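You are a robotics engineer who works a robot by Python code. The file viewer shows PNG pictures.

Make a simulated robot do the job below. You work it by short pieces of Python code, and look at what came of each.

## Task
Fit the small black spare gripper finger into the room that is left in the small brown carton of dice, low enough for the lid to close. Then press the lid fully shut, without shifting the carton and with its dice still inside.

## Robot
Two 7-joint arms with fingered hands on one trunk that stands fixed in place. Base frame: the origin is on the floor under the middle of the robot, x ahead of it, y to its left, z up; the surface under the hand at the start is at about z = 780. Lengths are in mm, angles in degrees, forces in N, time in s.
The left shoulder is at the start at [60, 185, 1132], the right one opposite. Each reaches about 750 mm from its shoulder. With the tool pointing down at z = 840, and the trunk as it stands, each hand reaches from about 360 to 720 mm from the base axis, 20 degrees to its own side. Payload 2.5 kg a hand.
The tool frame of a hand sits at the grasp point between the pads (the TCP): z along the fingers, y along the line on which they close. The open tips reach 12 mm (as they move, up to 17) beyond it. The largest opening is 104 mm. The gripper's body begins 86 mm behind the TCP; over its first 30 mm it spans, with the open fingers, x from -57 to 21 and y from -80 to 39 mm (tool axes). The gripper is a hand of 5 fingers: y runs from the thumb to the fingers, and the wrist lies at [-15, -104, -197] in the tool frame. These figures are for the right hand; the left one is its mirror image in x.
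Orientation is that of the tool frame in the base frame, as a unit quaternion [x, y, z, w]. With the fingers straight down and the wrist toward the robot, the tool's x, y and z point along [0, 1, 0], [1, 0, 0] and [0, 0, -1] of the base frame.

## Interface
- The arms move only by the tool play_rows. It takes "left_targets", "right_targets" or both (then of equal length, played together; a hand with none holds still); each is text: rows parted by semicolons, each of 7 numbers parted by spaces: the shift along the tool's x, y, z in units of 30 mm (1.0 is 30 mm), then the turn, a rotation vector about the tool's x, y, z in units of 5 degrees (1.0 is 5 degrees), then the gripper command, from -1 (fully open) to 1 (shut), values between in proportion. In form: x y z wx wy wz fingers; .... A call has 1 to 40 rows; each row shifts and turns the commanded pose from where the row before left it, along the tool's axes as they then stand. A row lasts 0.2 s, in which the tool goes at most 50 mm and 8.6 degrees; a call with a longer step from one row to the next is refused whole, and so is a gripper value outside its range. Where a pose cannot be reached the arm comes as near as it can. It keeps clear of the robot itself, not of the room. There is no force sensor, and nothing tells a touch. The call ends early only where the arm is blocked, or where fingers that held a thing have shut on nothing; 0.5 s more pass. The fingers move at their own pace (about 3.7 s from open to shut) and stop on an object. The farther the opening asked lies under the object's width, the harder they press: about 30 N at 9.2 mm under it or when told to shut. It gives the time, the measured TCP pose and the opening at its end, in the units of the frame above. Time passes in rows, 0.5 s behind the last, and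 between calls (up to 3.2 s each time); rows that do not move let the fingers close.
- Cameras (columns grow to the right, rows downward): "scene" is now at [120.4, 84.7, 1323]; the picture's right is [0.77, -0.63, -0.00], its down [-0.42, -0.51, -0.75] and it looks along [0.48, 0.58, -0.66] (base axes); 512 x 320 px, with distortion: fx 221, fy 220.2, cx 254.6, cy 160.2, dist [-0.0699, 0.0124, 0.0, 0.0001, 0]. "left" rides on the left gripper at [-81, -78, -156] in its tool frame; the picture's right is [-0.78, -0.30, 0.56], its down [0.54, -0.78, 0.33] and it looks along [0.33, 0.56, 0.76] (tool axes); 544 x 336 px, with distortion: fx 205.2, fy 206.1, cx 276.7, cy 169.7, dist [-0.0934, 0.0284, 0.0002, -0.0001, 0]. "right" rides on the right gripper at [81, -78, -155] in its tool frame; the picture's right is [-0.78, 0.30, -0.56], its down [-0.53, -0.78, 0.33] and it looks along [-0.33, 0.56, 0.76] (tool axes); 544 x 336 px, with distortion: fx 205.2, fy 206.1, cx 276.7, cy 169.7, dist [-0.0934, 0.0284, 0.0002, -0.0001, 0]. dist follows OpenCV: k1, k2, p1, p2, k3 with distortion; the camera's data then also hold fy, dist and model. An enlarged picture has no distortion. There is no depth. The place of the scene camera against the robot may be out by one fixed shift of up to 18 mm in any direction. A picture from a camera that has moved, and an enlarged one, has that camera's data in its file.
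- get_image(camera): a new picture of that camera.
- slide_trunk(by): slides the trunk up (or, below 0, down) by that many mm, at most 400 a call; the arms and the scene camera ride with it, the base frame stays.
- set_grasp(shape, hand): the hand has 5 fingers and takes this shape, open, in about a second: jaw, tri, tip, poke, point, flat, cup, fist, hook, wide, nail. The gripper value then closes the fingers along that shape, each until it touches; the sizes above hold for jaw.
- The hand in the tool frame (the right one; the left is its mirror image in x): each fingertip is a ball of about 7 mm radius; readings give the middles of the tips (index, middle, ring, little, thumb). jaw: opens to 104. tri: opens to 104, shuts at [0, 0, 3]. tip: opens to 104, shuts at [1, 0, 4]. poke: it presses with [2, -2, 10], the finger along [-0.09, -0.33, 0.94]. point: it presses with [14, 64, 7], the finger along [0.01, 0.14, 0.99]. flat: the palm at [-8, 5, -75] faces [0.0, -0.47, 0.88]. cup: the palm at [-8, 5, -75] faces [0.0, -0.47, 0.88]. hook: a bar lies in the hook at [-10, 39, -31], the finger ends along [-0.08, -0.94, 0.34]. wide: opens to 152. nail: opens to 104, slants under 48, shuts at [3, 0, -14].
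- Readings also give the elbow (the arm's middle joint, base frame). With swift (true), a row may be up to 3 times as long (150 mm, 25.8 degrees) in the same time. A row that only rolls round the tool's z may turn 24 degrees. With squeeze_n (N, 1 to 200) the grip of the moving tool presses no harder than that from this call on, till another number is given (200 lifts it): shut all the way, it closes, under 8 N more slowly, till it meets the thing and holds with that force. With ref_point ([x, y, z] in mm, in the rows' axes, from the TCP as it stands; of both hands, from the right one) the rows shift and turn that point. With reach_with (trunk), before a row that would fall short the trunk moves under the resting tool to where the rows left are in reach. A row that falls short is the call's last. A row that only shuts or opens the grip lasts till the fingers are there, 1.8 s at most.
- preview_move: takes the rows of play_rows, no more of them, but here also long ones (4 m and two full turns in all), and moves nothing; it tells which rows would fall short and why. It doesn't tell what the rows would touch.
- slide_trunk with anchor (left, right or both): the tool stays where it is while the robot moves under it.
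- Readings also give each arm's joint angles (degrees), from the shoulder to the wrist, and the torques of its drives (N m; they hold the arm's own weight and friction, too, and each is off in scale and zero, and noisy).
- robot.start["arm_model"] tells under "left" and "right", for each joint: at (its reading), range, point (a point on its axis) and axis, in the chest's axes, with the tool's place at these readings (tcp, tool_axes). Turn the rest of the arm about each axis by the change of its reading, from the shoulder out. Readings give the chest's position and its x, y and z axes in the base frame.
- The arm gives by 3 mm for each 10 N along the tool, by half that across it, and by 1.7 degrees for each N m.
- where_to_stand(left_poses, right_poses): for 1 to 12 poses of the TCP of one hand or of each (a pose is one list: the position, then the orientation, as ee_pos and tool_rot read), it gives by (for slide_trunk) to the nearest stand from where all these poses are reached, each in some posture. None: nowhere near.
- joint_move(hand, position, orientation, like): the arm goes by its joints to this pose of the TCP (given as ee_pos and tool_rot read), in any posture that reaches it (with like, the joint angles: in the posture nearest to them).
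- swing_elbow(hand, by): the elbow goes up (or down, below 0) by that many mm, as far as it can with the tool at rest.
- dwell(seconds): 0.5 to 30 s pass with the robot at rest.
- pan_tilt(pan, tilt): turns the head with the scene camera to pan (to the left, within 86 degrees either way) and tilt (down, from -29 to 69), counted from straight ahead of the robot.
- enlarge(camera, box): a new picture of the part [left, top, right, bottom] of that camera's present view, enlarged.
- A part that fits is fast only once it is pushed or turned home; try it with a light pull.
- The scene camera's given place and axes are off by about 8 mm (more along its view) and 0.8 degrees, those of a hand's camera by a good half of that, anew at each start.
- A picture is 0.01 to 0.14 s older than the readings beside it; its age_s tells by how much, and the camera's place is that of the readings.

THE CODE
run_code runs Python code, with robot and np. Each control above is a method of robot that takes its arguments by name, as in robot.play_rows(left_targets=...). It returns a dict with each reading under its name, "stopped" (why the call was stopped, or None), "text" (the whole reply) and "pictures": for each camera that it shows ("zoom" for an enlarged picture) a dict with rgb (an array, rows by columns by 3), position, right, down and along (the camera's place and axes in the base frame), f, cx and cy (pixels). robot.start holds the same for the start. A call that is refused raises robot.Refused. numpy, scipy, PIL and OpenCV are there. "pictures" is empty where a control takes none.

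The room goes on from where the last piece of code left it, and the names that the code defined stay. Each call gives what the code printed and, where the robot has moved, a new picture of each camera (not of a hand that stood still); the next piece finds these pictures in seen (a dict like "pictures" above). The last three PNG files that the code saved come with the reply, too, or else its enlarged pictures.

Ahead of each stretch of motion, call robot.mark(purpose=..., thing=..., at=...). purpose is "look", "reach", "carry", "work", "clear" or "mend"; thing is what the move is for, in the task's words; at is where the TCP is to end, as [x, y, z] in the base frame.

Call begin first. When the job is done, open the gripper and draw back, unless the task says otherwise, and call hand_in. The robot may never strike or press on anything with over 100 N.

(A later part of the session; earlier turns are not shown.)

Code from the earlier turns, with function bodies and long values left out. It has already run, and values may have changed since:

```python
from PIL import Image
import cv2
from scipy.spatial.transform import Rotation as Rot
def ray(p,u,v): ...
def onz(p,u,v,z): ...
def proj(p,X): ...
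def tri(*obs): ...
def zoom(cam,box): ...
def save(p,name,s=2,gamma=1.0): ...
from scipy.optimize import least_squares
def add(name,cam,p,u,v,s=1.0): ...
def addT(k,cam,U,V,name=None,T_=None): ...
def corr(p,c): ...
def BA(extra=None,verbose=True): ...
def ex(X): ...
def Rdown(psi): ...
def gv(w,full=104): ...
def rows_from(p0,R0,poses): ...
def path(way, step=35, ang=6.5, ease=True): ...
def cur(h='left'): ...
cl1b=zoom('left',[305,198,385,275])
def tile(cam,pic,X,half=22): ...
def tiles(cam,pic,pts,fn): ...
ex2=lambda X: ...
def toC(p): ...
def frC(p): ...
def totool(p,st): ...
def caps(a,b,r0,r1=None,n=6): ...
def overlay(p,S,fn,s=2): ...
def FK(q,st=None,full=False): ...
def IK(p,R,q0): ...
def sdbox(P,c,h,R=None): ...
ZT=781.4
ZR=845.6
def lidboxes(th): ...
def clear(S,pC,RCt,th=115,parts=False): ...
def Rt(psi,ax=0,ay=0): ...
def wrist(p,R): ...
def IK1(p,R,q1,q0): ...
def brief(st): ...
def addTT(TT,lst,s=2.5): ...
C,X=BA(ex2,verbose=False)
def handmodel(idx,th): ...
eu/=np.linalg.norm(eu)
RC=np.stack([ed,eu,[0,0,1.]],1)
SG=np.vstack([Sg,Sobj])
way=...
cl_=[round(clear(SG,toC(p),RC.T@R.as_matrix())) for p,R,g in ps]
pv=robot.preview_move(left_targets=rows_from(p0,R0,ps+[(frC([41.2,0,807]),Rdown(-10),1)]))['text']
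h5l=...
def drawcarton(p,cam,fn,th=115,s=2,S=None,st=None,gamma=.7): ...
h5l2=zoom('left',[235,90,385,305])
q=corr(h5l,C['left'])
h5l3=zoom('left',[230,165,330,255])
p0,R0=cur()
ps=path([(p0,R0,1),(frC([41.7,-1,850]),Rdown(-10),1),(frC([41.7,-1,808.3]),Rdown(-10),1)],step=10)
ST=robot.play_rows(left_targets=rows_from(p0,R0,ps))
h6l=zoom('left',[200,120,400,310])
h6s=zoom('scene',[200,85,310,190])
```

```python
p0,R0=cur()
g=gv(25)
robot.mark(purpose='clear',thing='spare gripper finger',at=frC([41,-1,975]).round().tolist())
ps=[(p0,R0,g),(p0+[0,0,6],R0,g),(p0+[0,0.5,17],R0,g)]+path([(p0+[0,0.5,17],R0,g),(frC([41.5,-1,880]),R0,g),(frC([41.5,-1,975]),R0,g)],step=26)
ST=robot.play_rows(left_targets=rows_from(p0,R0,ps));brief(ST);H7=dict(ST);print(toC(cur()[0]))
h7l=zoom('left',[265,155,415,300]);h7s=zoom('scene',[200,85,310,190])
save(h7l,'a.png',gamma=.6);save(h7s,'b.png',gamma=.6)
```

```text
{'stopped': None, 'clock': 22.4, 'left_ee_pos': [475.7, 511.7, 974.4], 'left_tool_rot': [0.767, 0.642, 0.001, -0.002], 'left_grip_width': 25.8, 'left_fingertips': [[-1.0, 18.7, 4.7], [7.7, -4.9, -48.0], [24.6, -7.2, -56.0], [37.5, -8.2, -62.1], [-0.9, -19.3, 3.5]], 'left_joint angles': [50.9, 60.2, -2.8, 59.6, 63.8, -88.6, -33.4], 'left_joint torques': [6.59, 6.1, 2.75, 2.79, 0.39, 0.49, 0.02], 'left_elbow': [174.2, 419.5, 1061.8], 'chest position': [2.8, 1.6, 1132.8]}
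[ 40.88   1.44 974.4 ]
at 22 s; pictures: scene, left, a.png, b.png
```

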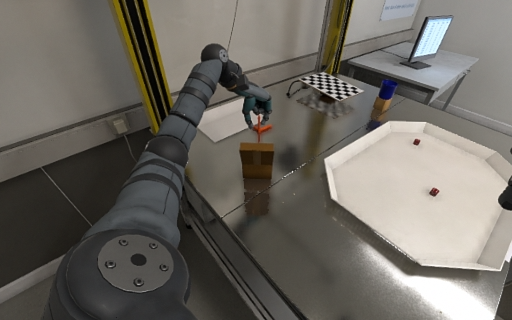

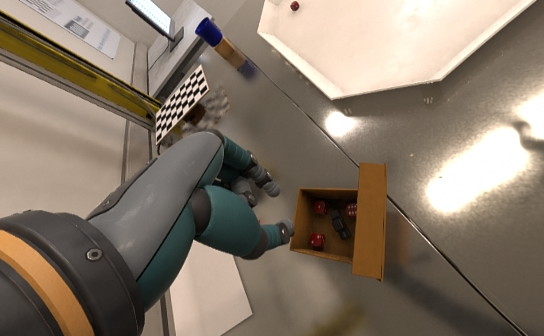

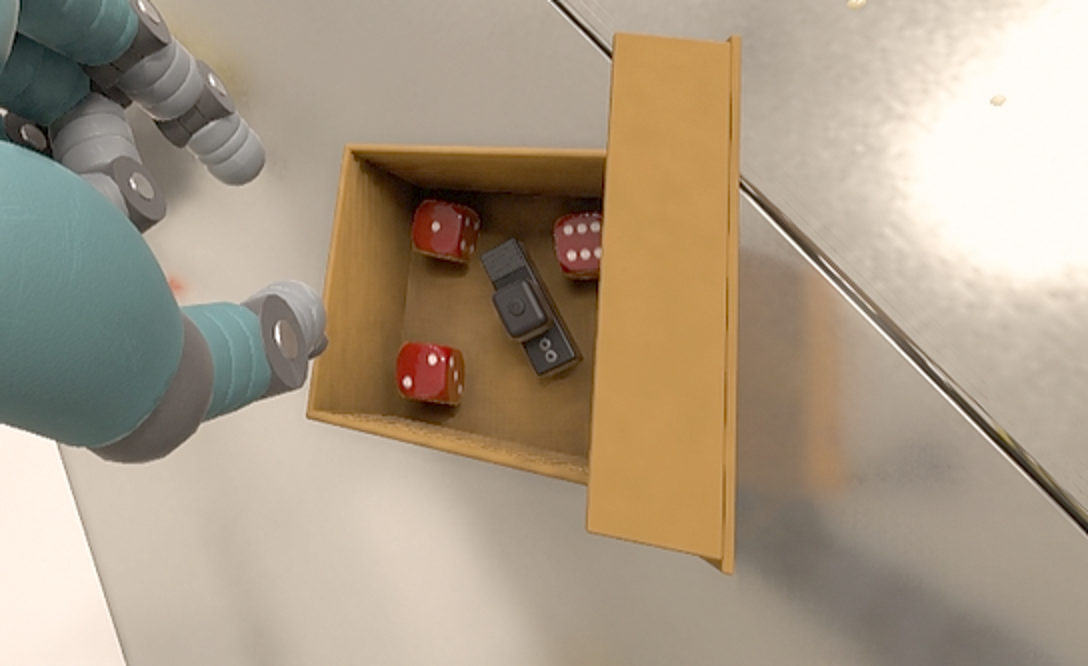

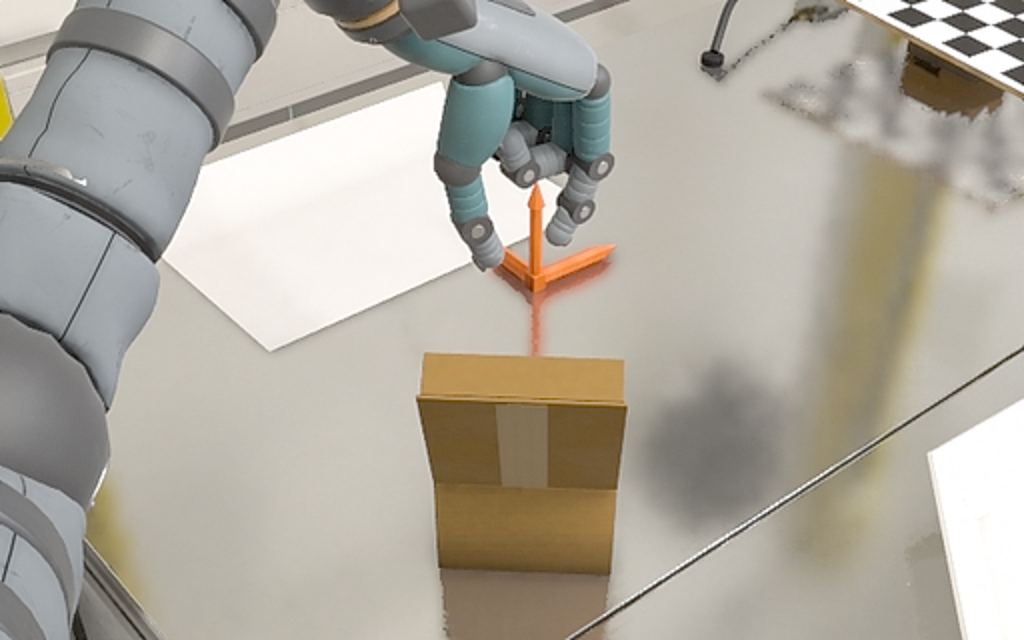

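```python
q=corr(h7l,C['left'])
for k,U,V in[('farR',346,145),('farL',306,416),('flapL',587,530),('flapR',615,33),('lidL',733,574),('lidR',740,37)]:print(k,toC(onz(q,U/2,V/2,X[k][2])),toC(X[k]))
print('knob',toC(onz(q,516/2,308/2,809.3)))
S0c=handmodel([(-8,30,-78),(-4,28,-32),(-2,17,-9),(-1,7,4)],[(-6,-28,-97),(-3,-35,-52),(-1,-22,-16),(-.5,-8,3)])
def Rl(psi,t):return Rot.from_rotvec(-eu*np.radians(t))*Rdown(psi)
print('tool z',Rl(0,40).apply([0,0,1])@RC)
def lidpose(th,gap=0,r=88,psi=0):
    t=np.interp(th,[0,115],[16,40]);R=Rl(psi,t);M=RC.T@R.as_matrix()
    a=np.radians(th);l=np.array([np.cos(a),0,np.sin(a)]);n=np.array([-np.sin(a),0,np.cos(a)]);Rb=np.stack([l,[0,1,0],n],1);h=np.array([1,0,ZR])
    for off in np.arange(40,0,-.1):
        pc=h+l*r+n*off-M@[0,0,3.5]
        d=sdbox(S0c[:,:3]@M.T+pc,h+l*52+n*1,(52,48.5,1.2),Rb)-S0c[:,3]
        if d.min()<=0:break
    return frC(pc+n*gap),R,int(d.argmin()),off
for th in(114,100,80,60,40,20,0):
    p,R,i,off=lidpose(th);print(th,toC(p),S0c[i],round(off,1))
p0,R0=cur()
pA,RA=lidpose(114,gap=13)[:2];pB,RB=lidpose(110)[:2]
ps=path([(p0,R0,1),(frC([-25,0,981]),Rl(-5,18),1),(frC([-68,0,958]),Rl(-2,31),1),(pA,RA,1)],step=22,ang=5.5)
print([round(clear(S0c,toC(p),RC.T@R.as_matrix())) for p,R,g in ps])
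ps+=[(*lidpose(114,gap=g_)[:2],1) for g_ in(8,3,0)]+[(*lidpose(t)[:2],1) for t in(112,110)]
rest=[(*lidpose(t)[:2],1) for t in range(105,-1,-7)]
print(robot.preview_move(left_targets=rows_from(p0,R0,ps+rest))['text'])
```

```text
farR [100.04 -48.78 845.45] [ 98.48 -48.7  845.45]
farL [100.93  47.98 845.47] [ 98.65  48.03 845.47]
flapL [-21.52  46.59 949.81] [-22.85  46.88 949.81]
flapR [-21.85 -47.18 950.08] [-23.28 -46.46 950.08]
lidL [-43.21  48.55 940.95] [-44.29  48.69 940.95]
lidR [-43.42 -48.36 941.3 ] [-44.76 -48.29 941.3 ]
knob [ 43.41   0.07 809.3 ]
tool z [ 0.64 -0.   -0.77]
114 [-52.47   0.   921.81] [-2.  17.  -9.   8.5] 16.9
100 [-30.17   0.   932.63] [-2.  17.  -9.   8.5] 14.0
80 [  2.18   0.   937.36] [-1.  7.  4.  7.] 12.4
60 [ 33.2   -0.   930.74] [-1.  7.  4.  7.] 11.7
40 [ 60.09  -0.   913.55] [-1.  7.  4.  7.] 10.7
20 [ 79.17   0.   888.1 ] [-0.5 -8.   3.   8. ] 9.7
0 [ 88.04  -0.   860.26] [-0.5 -8.   3.   8. ] 11.3
[46, 31, 21, 20, 23, 20, 12, 10, 11]
every row is in reach
left fingertips at the last pose, as now bent (base frame): [[529.0, 545.0, 861.0], [497.0, 542.0, 908.0], [492.0, 558.0, 917.0], [490.0, 568.0, 926.0], [491.0, 545.0, 854.0]]
at 22 s; pictures: scene
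```

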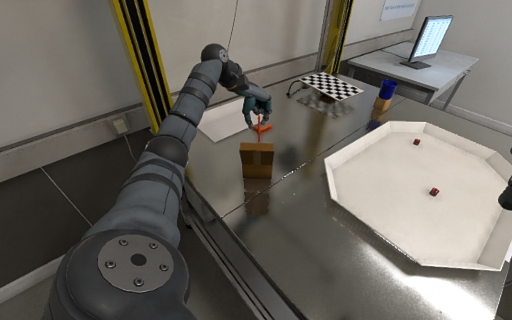

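```python
cs7=zoom('scene',[217,135,297,185])
robot.mark(purpose='work',thing='lid of the carton',at=pB.round().tolist())
ST=robot.play_rows(left_targets=rows_from(p0,R0,ps),squeeze_n=20);brief(ST);H8=dict(ST);print(toC(cur()[0]),toC(pB))
cs8=zoom('scene',[217,135,297,185]);h8l=zoom('left',[200,70,480,330])
save(cs7,'a.png',gamma=.7);save(cs8,'b.png',gamma=.7);drawcarton(h8l,'left','c.png')
```

```text
{'stopped': None, 'clock': 25.7, 'left_ee_pos': [417.5, 445.0, 925.9], 'left_tool_rot': [0.666, 0.667, 0.334, -0.016], 'left_grip_width': 0.0, 'left_fingertips': [[-2.1, 6.9, 4.8], [8.1, -3.4, -52.8], [24.9, -6.0, -61.5], [37.2, -6.9, -65.8], [0.7, -4.3, 2.9]], 'left_joint angles': [-14.6, 31.8, 35.8, 125.7, 28.5, -56.4, -17.6], 'left_joint torques': [2.18, 6.06, 2.95, 3.18, -0.21, 1.02, 0.05], 'left_elbow': [21.0, 334.0, 913.3], 'chest position': [2.7, 2.3, 1133.8]}
[-47.61  -0.87 925.9 ] [-46.43  -0.   925.51]
at 26 s; pictures: scene, left, a.png, b.png, c.png
```

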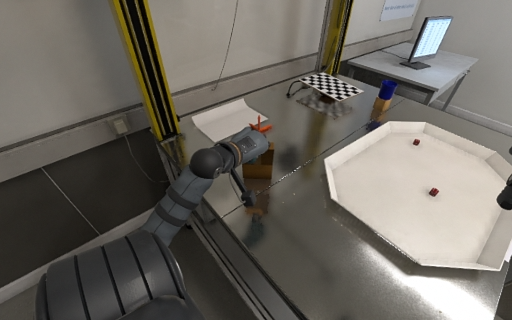

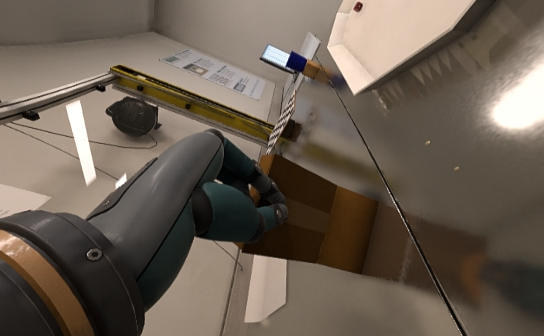

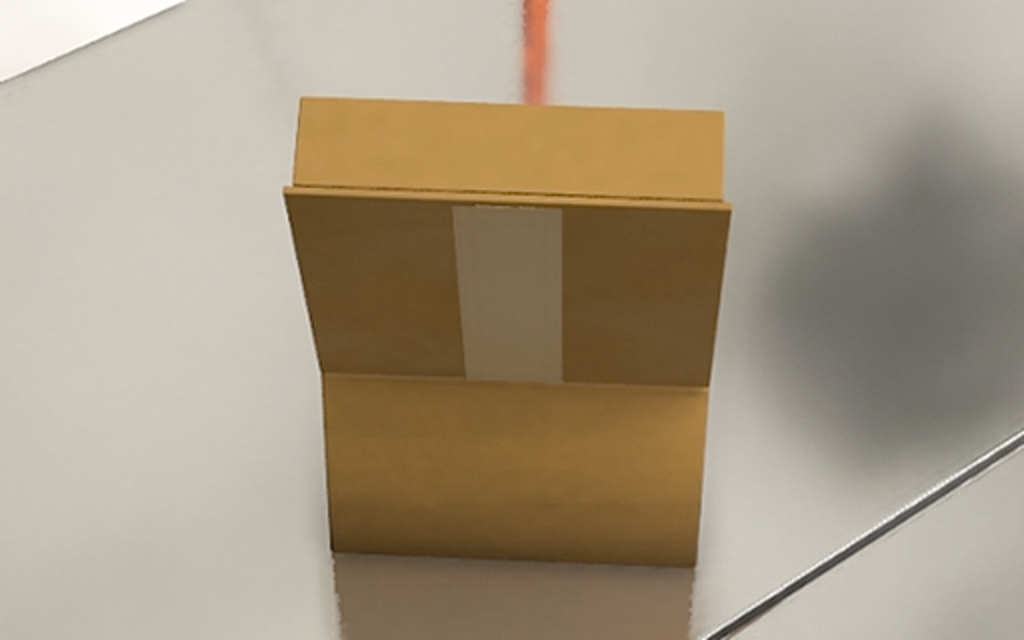

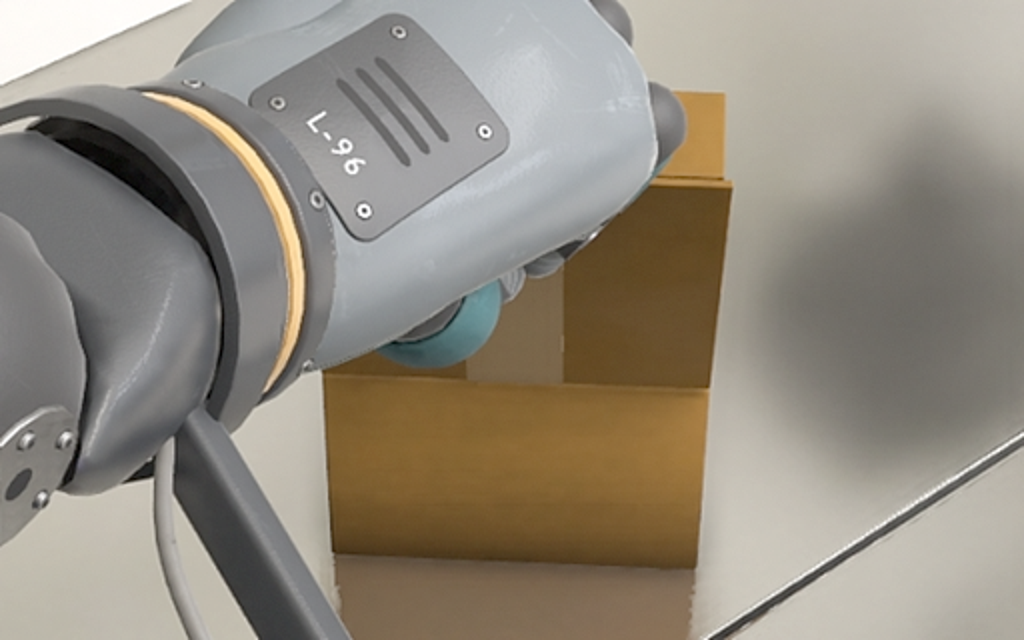

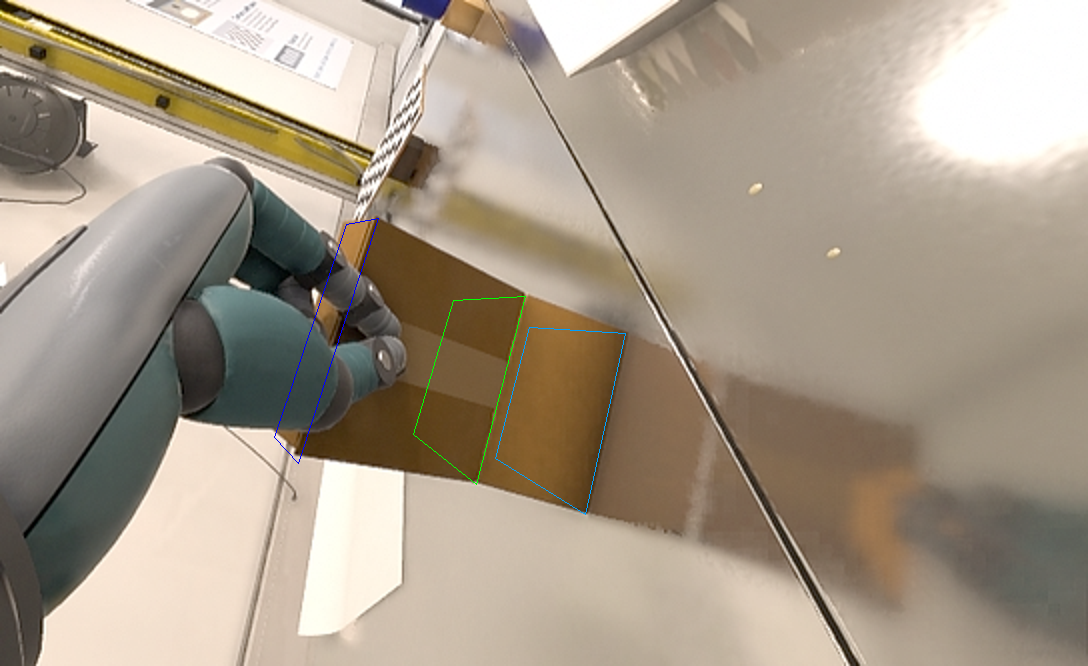

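```python
ps=[(*lidpose(t)[:2],1) for t in [107,102,96,90,83,76,69,62,55,48,41,34,28,23,19,17]]
robot.mark(purpose='work',thing='lid of the carton',at=ps[-1][0].round().tolist())
ST=robot.play_rows(left_targets=rows_from(pB,RB,ps));brief(ST);H9=dict(ST);pB,RB=ps[-1][:2];print(toC(cur()[0]),toC(pB))
cs9=zoom('scene',[217,135,297,185]);h9l=zoom('left',[215,100,455,310])
save(cs9,'b.png',gamma=.7);drawcarton(h9l,'left','c.png',th=0)
```

```text
{'stopped': None, 'clock': 29.3, 'left_ee_pos': [505.7, 540.1, 884.5], 'left_tool_rot': [0.697, 0.696, 0.172, -0.005], 'left_grip_width': 0.9, 'left_fingertips': [[-2.6, 4.8, 4.1], [8.1, -3.4, -52.8], [24.9, -6.0, -61.5], [36.1, -6.7, -66.1], [1.5, -4.7, 2.6]], 'left_joint angles': [19.6, 50.9, 14.9, 73.8, 50.5, -57.3, -29.6], 'left_joint torques': [5.52, 7.54, 3.34, 3.77, 0.01, 0.83, 0.12], 'left_elbow': [133.3, 398.5, 981.2], 'chest position': [4.3, 2.9, 1133.2]}
[ 82.09  -1.42 884.5 ] [ 81.09  -0.   884.09]
at 29 s; pictures: scene, left, b.png, c.png
```

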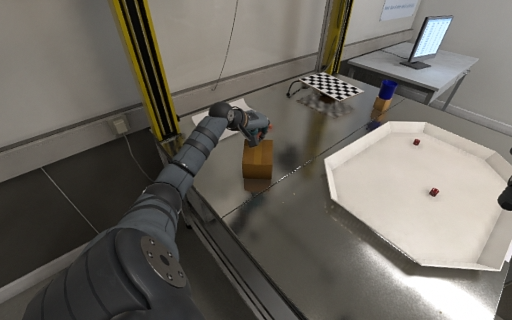

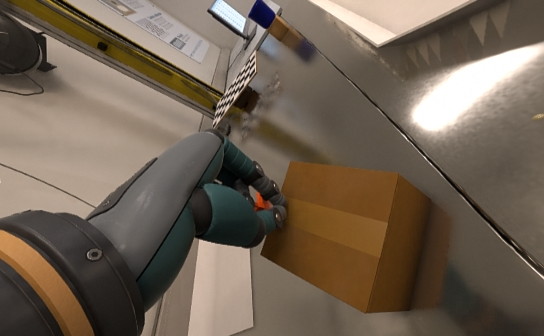

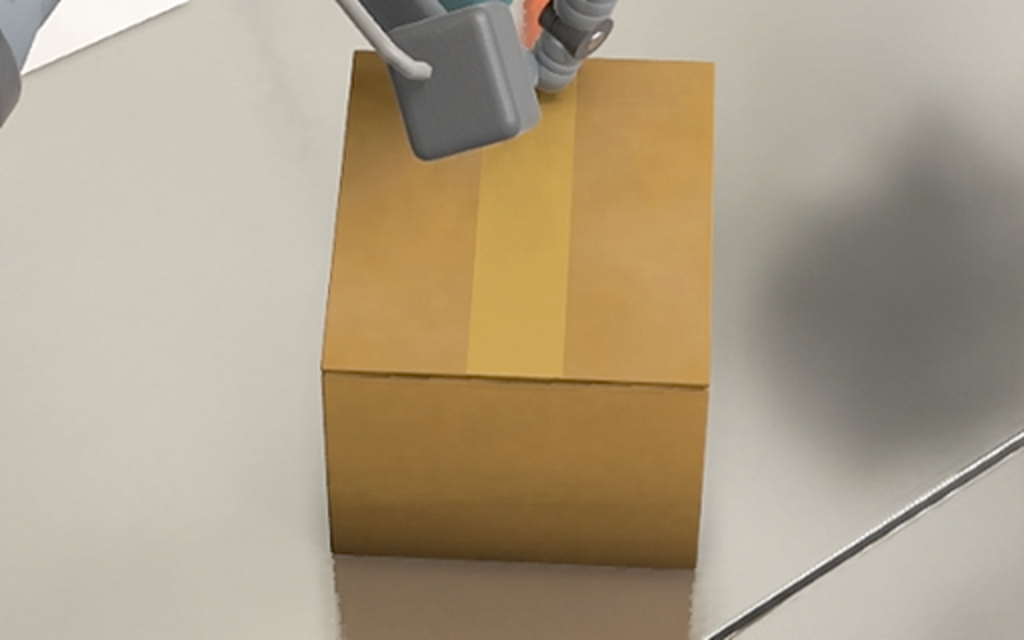

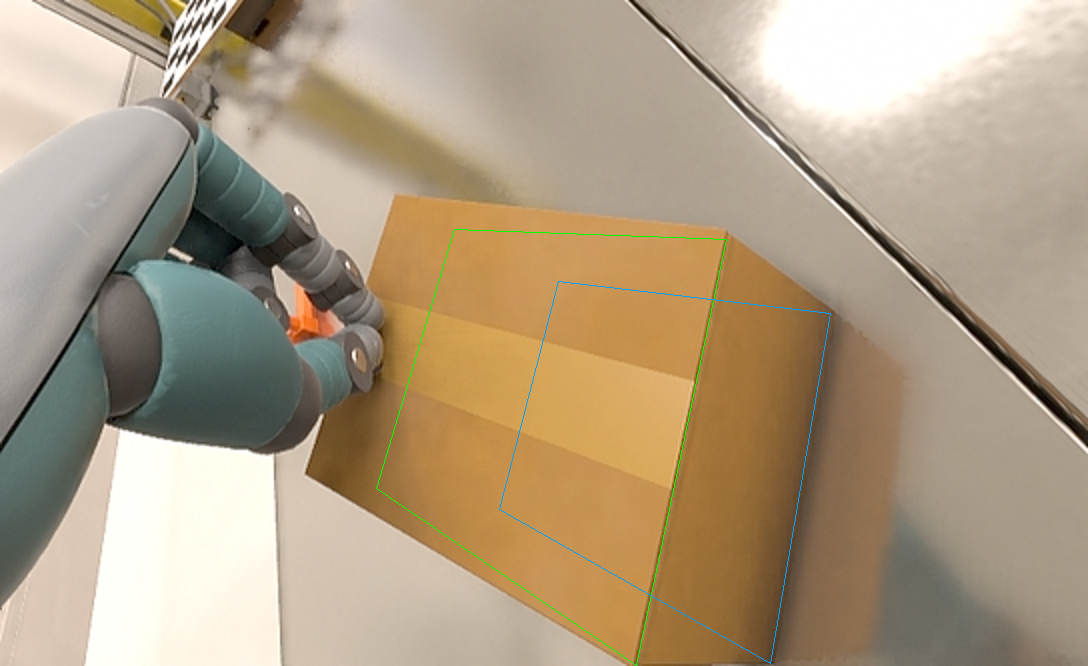

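```python
def lidang(p,cam,U,V,u):
    q=corr(p,C[cam])
    def f(x):
        a=np.radians(x[0]);return proj(q,frC([0.5+104.2*np.cos(a)-1.5*np.sin(a),u+x[1],ZR+.7+104.2*np.sin(a)+1.5*np.cos(a)]))[0]-[U/2,V/2]
    return least_squares(f,[10,0]).x
print(lidang(h9l,'left',395,194,-48.5),lidang(h9l,'left',305,473,48.5),lidang(cs9,'scene',715,62,-48.5),lidang(cs9,'scene',355,51,48.5))
a_=corr(h9l,C['left']);b_=corr(cs9,C['scene'])
for A,B in[((395,194),(715,62)),((305,473),(355,51)),((725,230),(709,384)),((831,313),(696,568))]:
    Xx,e=tri((a_,A[0]/2,A[1]/2),(b_,B[0]/2,B[1]/2));print(toC(Xx),e)
```

```text
[14.61 -2.52] [14.69  0.21] [14.13 -0.68] [13.86  0.08]
[ 93.45 -48.82 878.93] [0.07, 0.07]
[ 97.33  47.97 876.1 ] [0.41, 0.41]
[ -2.19 -48.7  850.31] [0.29, 0.29]
[ -0.41 -48.54 781.86] [0.14, 0.14]
at 29 s; pictures: none, as the robot has not moved
```

```python
c0=toC(pB)
ps=[(frC([c0[0]+dd,0,z]),RB,1) for dd,z in[(1.8,878.5),(3.6,871.5),(4.6,865.5),(5,861.5),(5,858.5),(5,856)]]
robot.mark(purpose='work',thing='lid of the carton',at=ps[-1][0].round().tolist())
ST=robot.play_rows(left_targets=rows_from(pB,RB,ps));brief(ST);H10=dict(ST);pB,RB=ps[-1][:2];print(toC(cur()[0]),toC(pB))
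cs10=zoom('scene',[217,135,297,185]);h10l=zoom('left',[215,100,465,335])
save(cs10,'b.png',gamma=.7);drawcarton(h10l,'left','c.png',th=0)
```

```text
{'stopped': None, 'clock': 31.0, 'left_ee_pos': [508.3, 543.4, 858.6], 'left_tool_rot': [0.696, 0.697, 0.174, -0.004], 'left_grip_width': 0.9, 'left_fingertips': [[-2.3, 2.8, 3.6], [7.6, -3.3, -53.7], [25.3, -4.2, -61.4], [35.7, -7.6, -67.5], [4.2, -2.6, 0.3]], 'left_joint angles': [19.7, 49.0, 14.0, 69.3, 51.0, -53.0, -33.1], 'left_joint torques': [5.35, 6.92, 2.23, 2.32, -0.03, 0.39, -0.02], 'left_elbow': [137.8, 391.8, 976.3], 'chest position': [2.6, 1.9, 1132.7]}
[ 86.28  -1.1  858.6 ] [ 86.09  -0.   856.  ]
at 31 s; pictures: scene, left, b.png, c.png
```

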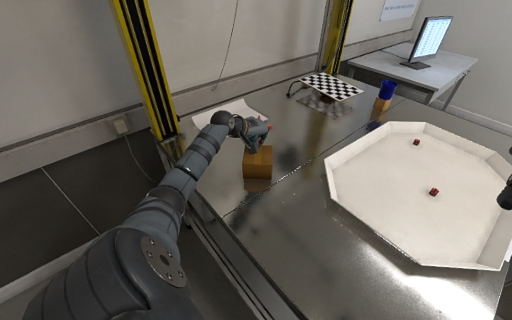

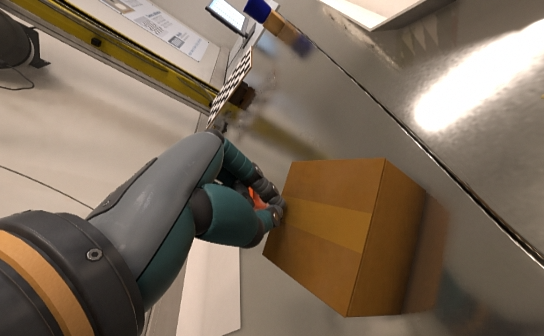

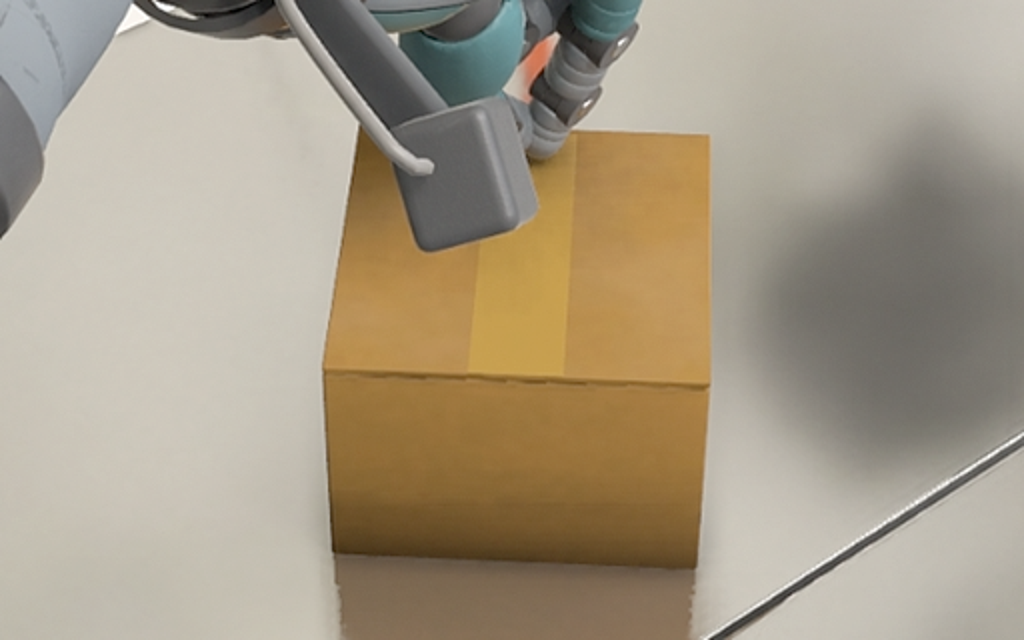

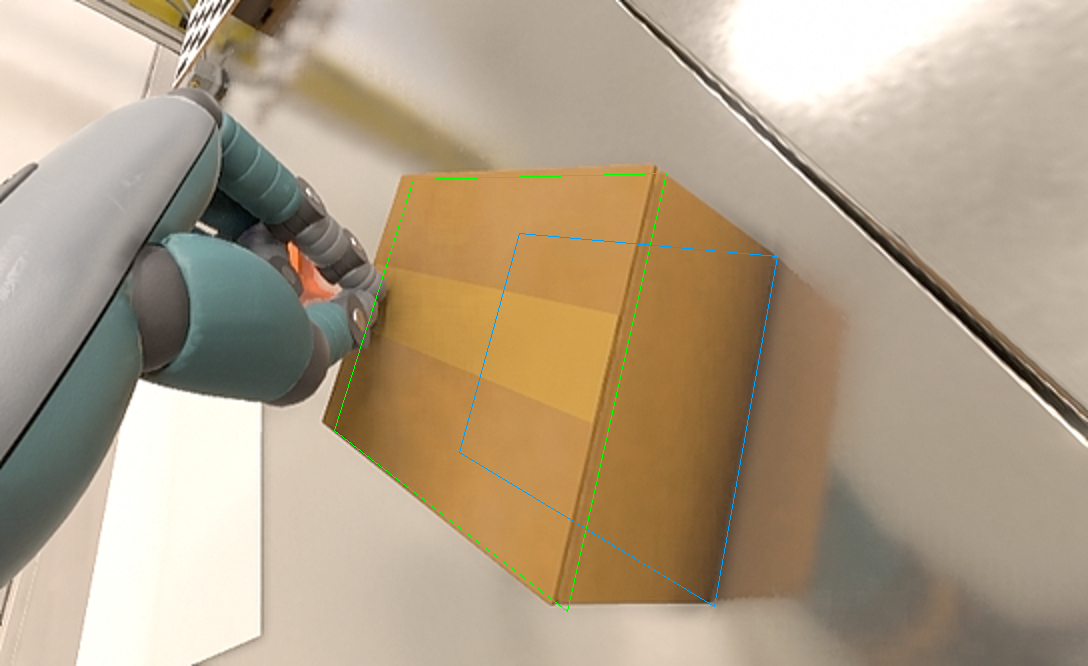

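```python
print(lidang(h10l,'left',402,175,-48.5),lidang(h10l,'left',322,421,48.5),lidang(cs10,'scene',709,135,-48.5),lidang(cs10,'scene',359,126,48.5))
a_=corr(h10l,C['left']);b_=corr(cs10,C['scene'])
for A,B in[((402,175),(709,135)),((322,421),(359,126)),((654,164),(711,381)),((551,604),(323,367)),((777,256),(696,568)),((715,604),(332,551))]:
    Xx,e=tri((a_,A[0]/2,A[1]/2),(b_,B[0]/2,B[1]/2));print(toC(Xx),e,toC(onz(a_,A[0]/2,A[1]/2,849)),toC(onz(b_,B[0]/2,B[1]/2,849)))
def force(A,B):
    q=np.array(B['left_joint angles']);J=np.array([(FK(q+np.eye(7)[i]*.01)[0]-FK(q)[0])/np.radians(.01)/1000 for i in range(7)])
    return -np.linalg.lstsq(J,np.array(B['left_joint torques'])-A['left_joint torques'],rcond=None)[0]@RC
print(force(H9,H10))
```

```text
[-0.5  -1.27] [-0.29 -0.37] [-1.16 -0.35] [-1.78  0.45]
[100.12 -48.55 849.6 ] [0.31, 0.31] [101.55 -48.83 849.  ] [100.41 -48.66 849.  ]
[101.56  48.   848.21] [1.11, 1.11] [102.13  47.46 849.  ] [ 98.94  48.3  849.  ]
[  1.26 -49.21 848.34] [0.45, 0.45] [  1.25 -49.31 849.  ] [  0.01 -48.87 849.  ]
[  3.22  49.05 845.95] [0.28, 0.28] [  1.51  48.11 849.  ] [ -0.38  48.37 849.  ]
[ -0.15 -48.39 781.46] [0.15, 0.15] [-26.24 -29.54 849.  ] [-64.43 -45.17 849.  ]
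[ -0.73  48.04 782.66] [0.43, 0.43] [-26.36  31.11 849.  ] [-63.85  39.89 849.  ]
[-3.59  1.08  3.73]
at 31 s; pictures: none, as the robot has not moved
```

```python
ps=[(pB+[0,0,-1.5],RB,1),(pB+[0,0,-3],RB,1)]
robot.mark(purpose='work',thing='lid of the carton',at=ps[-1][0].round().tolist())
ST=robot.play_rows(left_targets=rows_from(pB,RB,ps));brief(ST);H11=dict(ST);pB,RB=ps[-1][:2];print(toC(cur()[0]),toC(pB),force(H9,H11))
cs11=zoom('scene',[217,135,297,185]);h11l=zoom('left',[215,100,465,335])
save(cs11,'b.png',gamma=.7);drawcarton(h11l,'left','c.png',th=0)
```

```text
{'stopped': None, 'clock': 31.9, 'left_ee_pos': [508.6, 543.2, 858.5], 'left_tool_rot': [0.696, 0.697, 0.173, -0.004], 'left_grip_width': 0.2, 'left_fingertips': [[-4.3, -7.2, -0.1], [7.4, -0.6, -59.9], [24.7, -3.9, -66.8], [35.9, -4.5, -72.2], [6.5, 4.3, -1.3]], 'left_joint angles': [20.0, 49.0, 13.8, 69.0, 51.0, -53.1, -33.1], 'left_joint torques': [3.13, 6.63, 1.49, 1.66, -0.32, -0.01, 0.01], 'left_elbow': [139.0, 390.4, 974.1], 'chest position': [3.3, 1.2, 1132.8]}
[ 86.34  -1.46 858.5 ] [ 86.09  -0.   853.  ] [-0.58 -1.2   5.53]
at 32 s; pictures: scene, b.png, c.png
```

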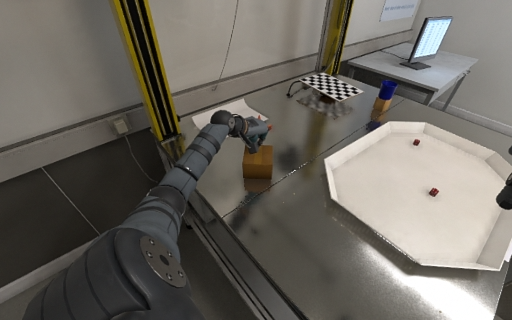

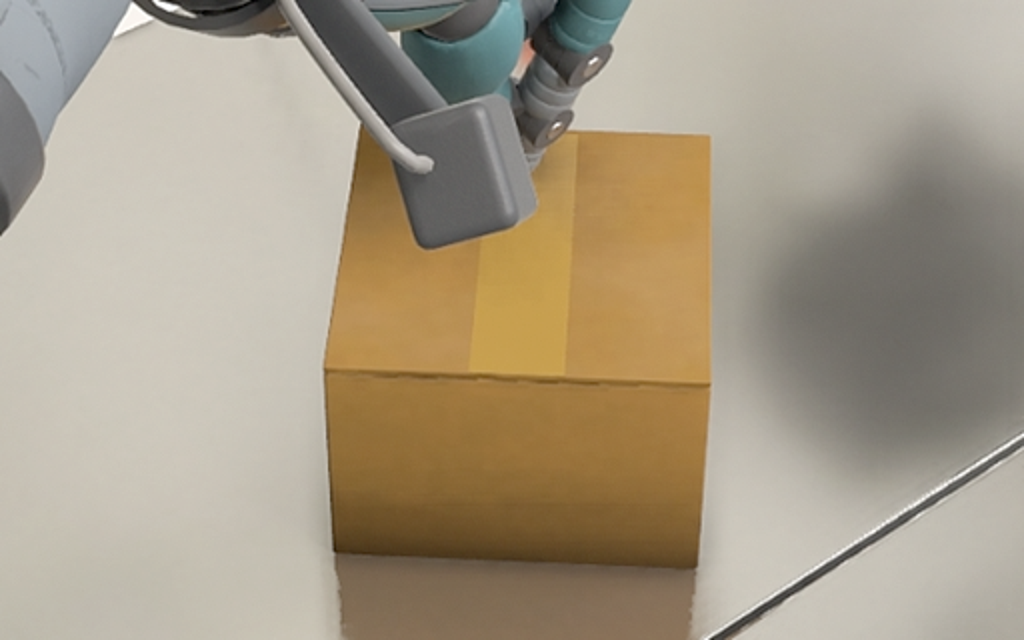

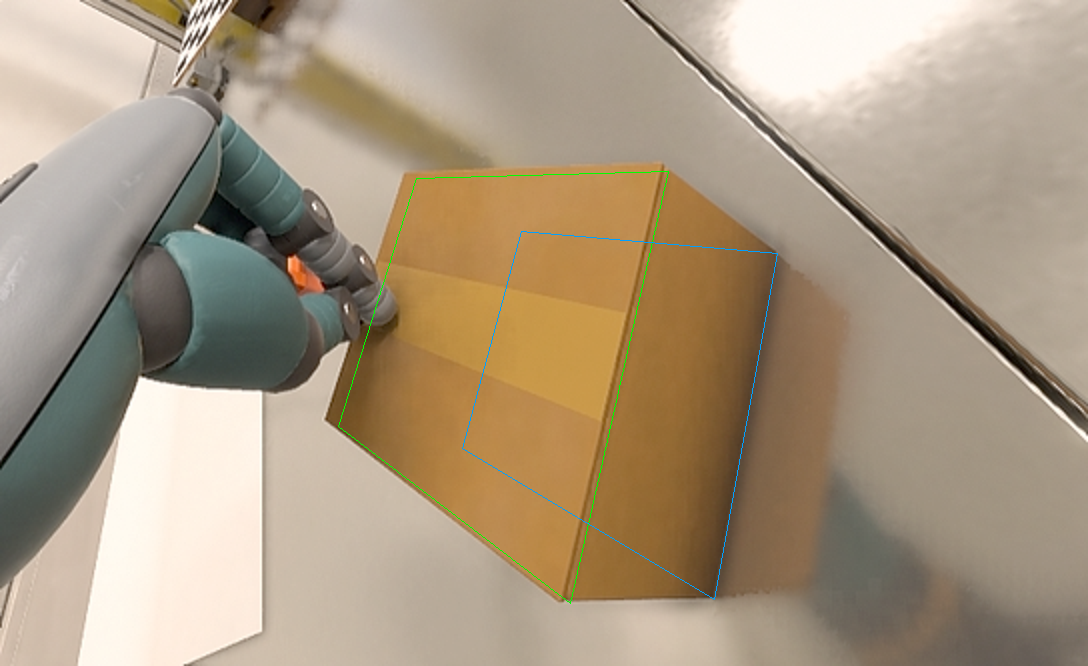

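```python
pE=frC([10,-130,955]);RE=Rl(8,14)
ps=[(pB+[0,0,5],RB,1),(pB+[0,0,14],RB,1),(pB+[0,0,30],RB,1)]+[(p,R,-1) for p,R,g in path([(pB+[0,0,30],RB,1),(frC([76,-22,915]),RB,0),(pE,RE,-1)],step=13)]
robot.mark(purpose='clear',thing='carton of dice',at=pE.round().tolist())
ST=robot.play_rows(left_targets=rows_from(pB,RB,ps));brief(ST)
cs12=zoom('scene',[217,135,297,185])
lp=robot.get_image(camera='left')['pictures']['left']
uv=proj(corr(lp,C['left']),frC([[d,u,z] for d in(0,104) for u in(-49,49) for z in(ZT,ZR+3)]));print(uv.min(0),uv.max(0))
bx=[max(0,int(uv[:,0].min()-10)),max(0,int(uv[:,1].min()-10)),min(544,int(uv[:,0].max()+10)),min(336,int(uv[:,1].max()+10))]
h12l=zoom('left',bx)
save(cs12,'b.png',gamma=.7);save(h12l,'c.png',gamma=.7)
```

```text
{'stopped': None, 'clock': 36.2, 'left_ee_pos': [553.9, 398.0, 956.1], 'left_tool_rot': [0.652, 0.749, 0.122, 0.002], 'left_grip_width': 97.3, 'left_fingertips': [[0.0, 59.0, 2.5], [7.8, -3.0, -47.3], [24.4, -7.5, -54.9], [36.8, -7.8, -62.2], [-0.7, -59.3, 0.9]], 'left_joint angles': [38.7, 41.9, -3.2, 91.4, 28.5, -81.1, 4.7], 'left_joint torques': [7.98, 4.76, 2.83, 3.5, -0.28, 0.71, 0.08], 'left_elbow': [201.5, 362.8, 986.0], 'chest position': [2.6, 2.2, 1132.3]}
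[245.71 254.61] [347.09 374.1 ]
at 37 s; pictures: scene, left, b.png, c.png
```

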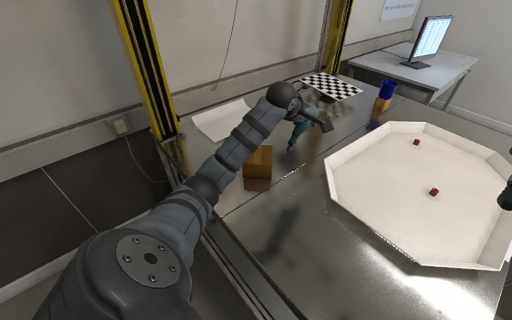

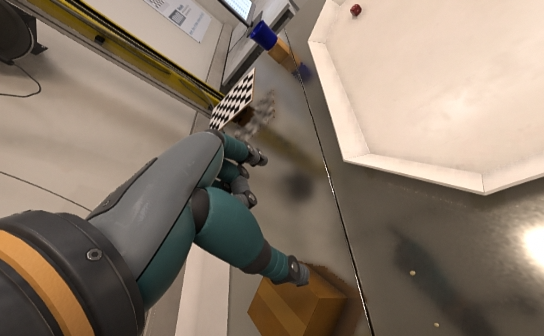

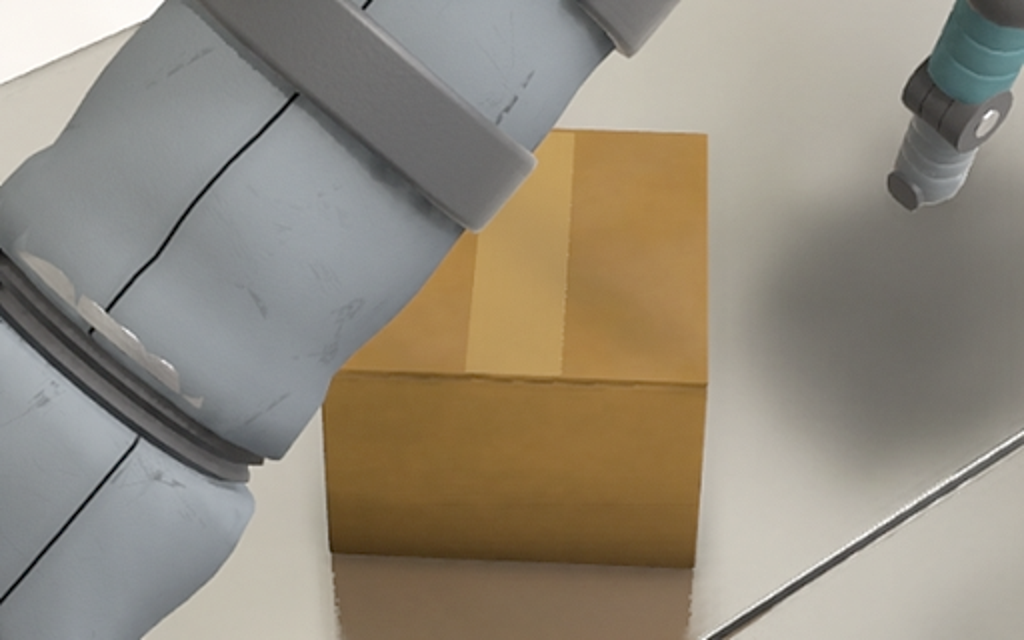

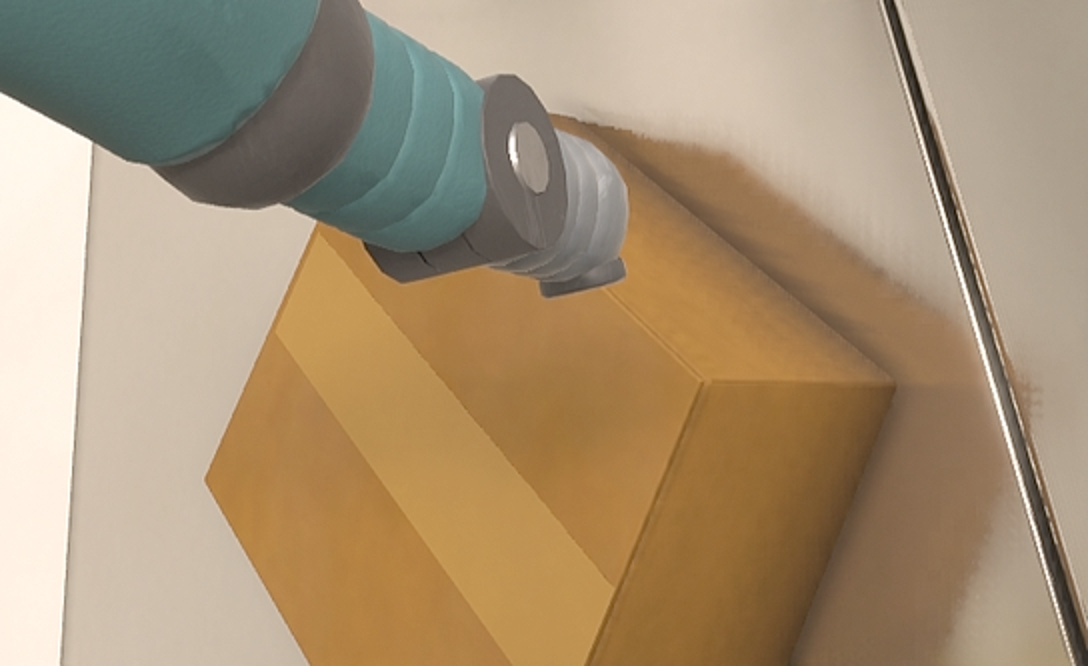

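Request:
hand_in()

```text
Handed in.
```

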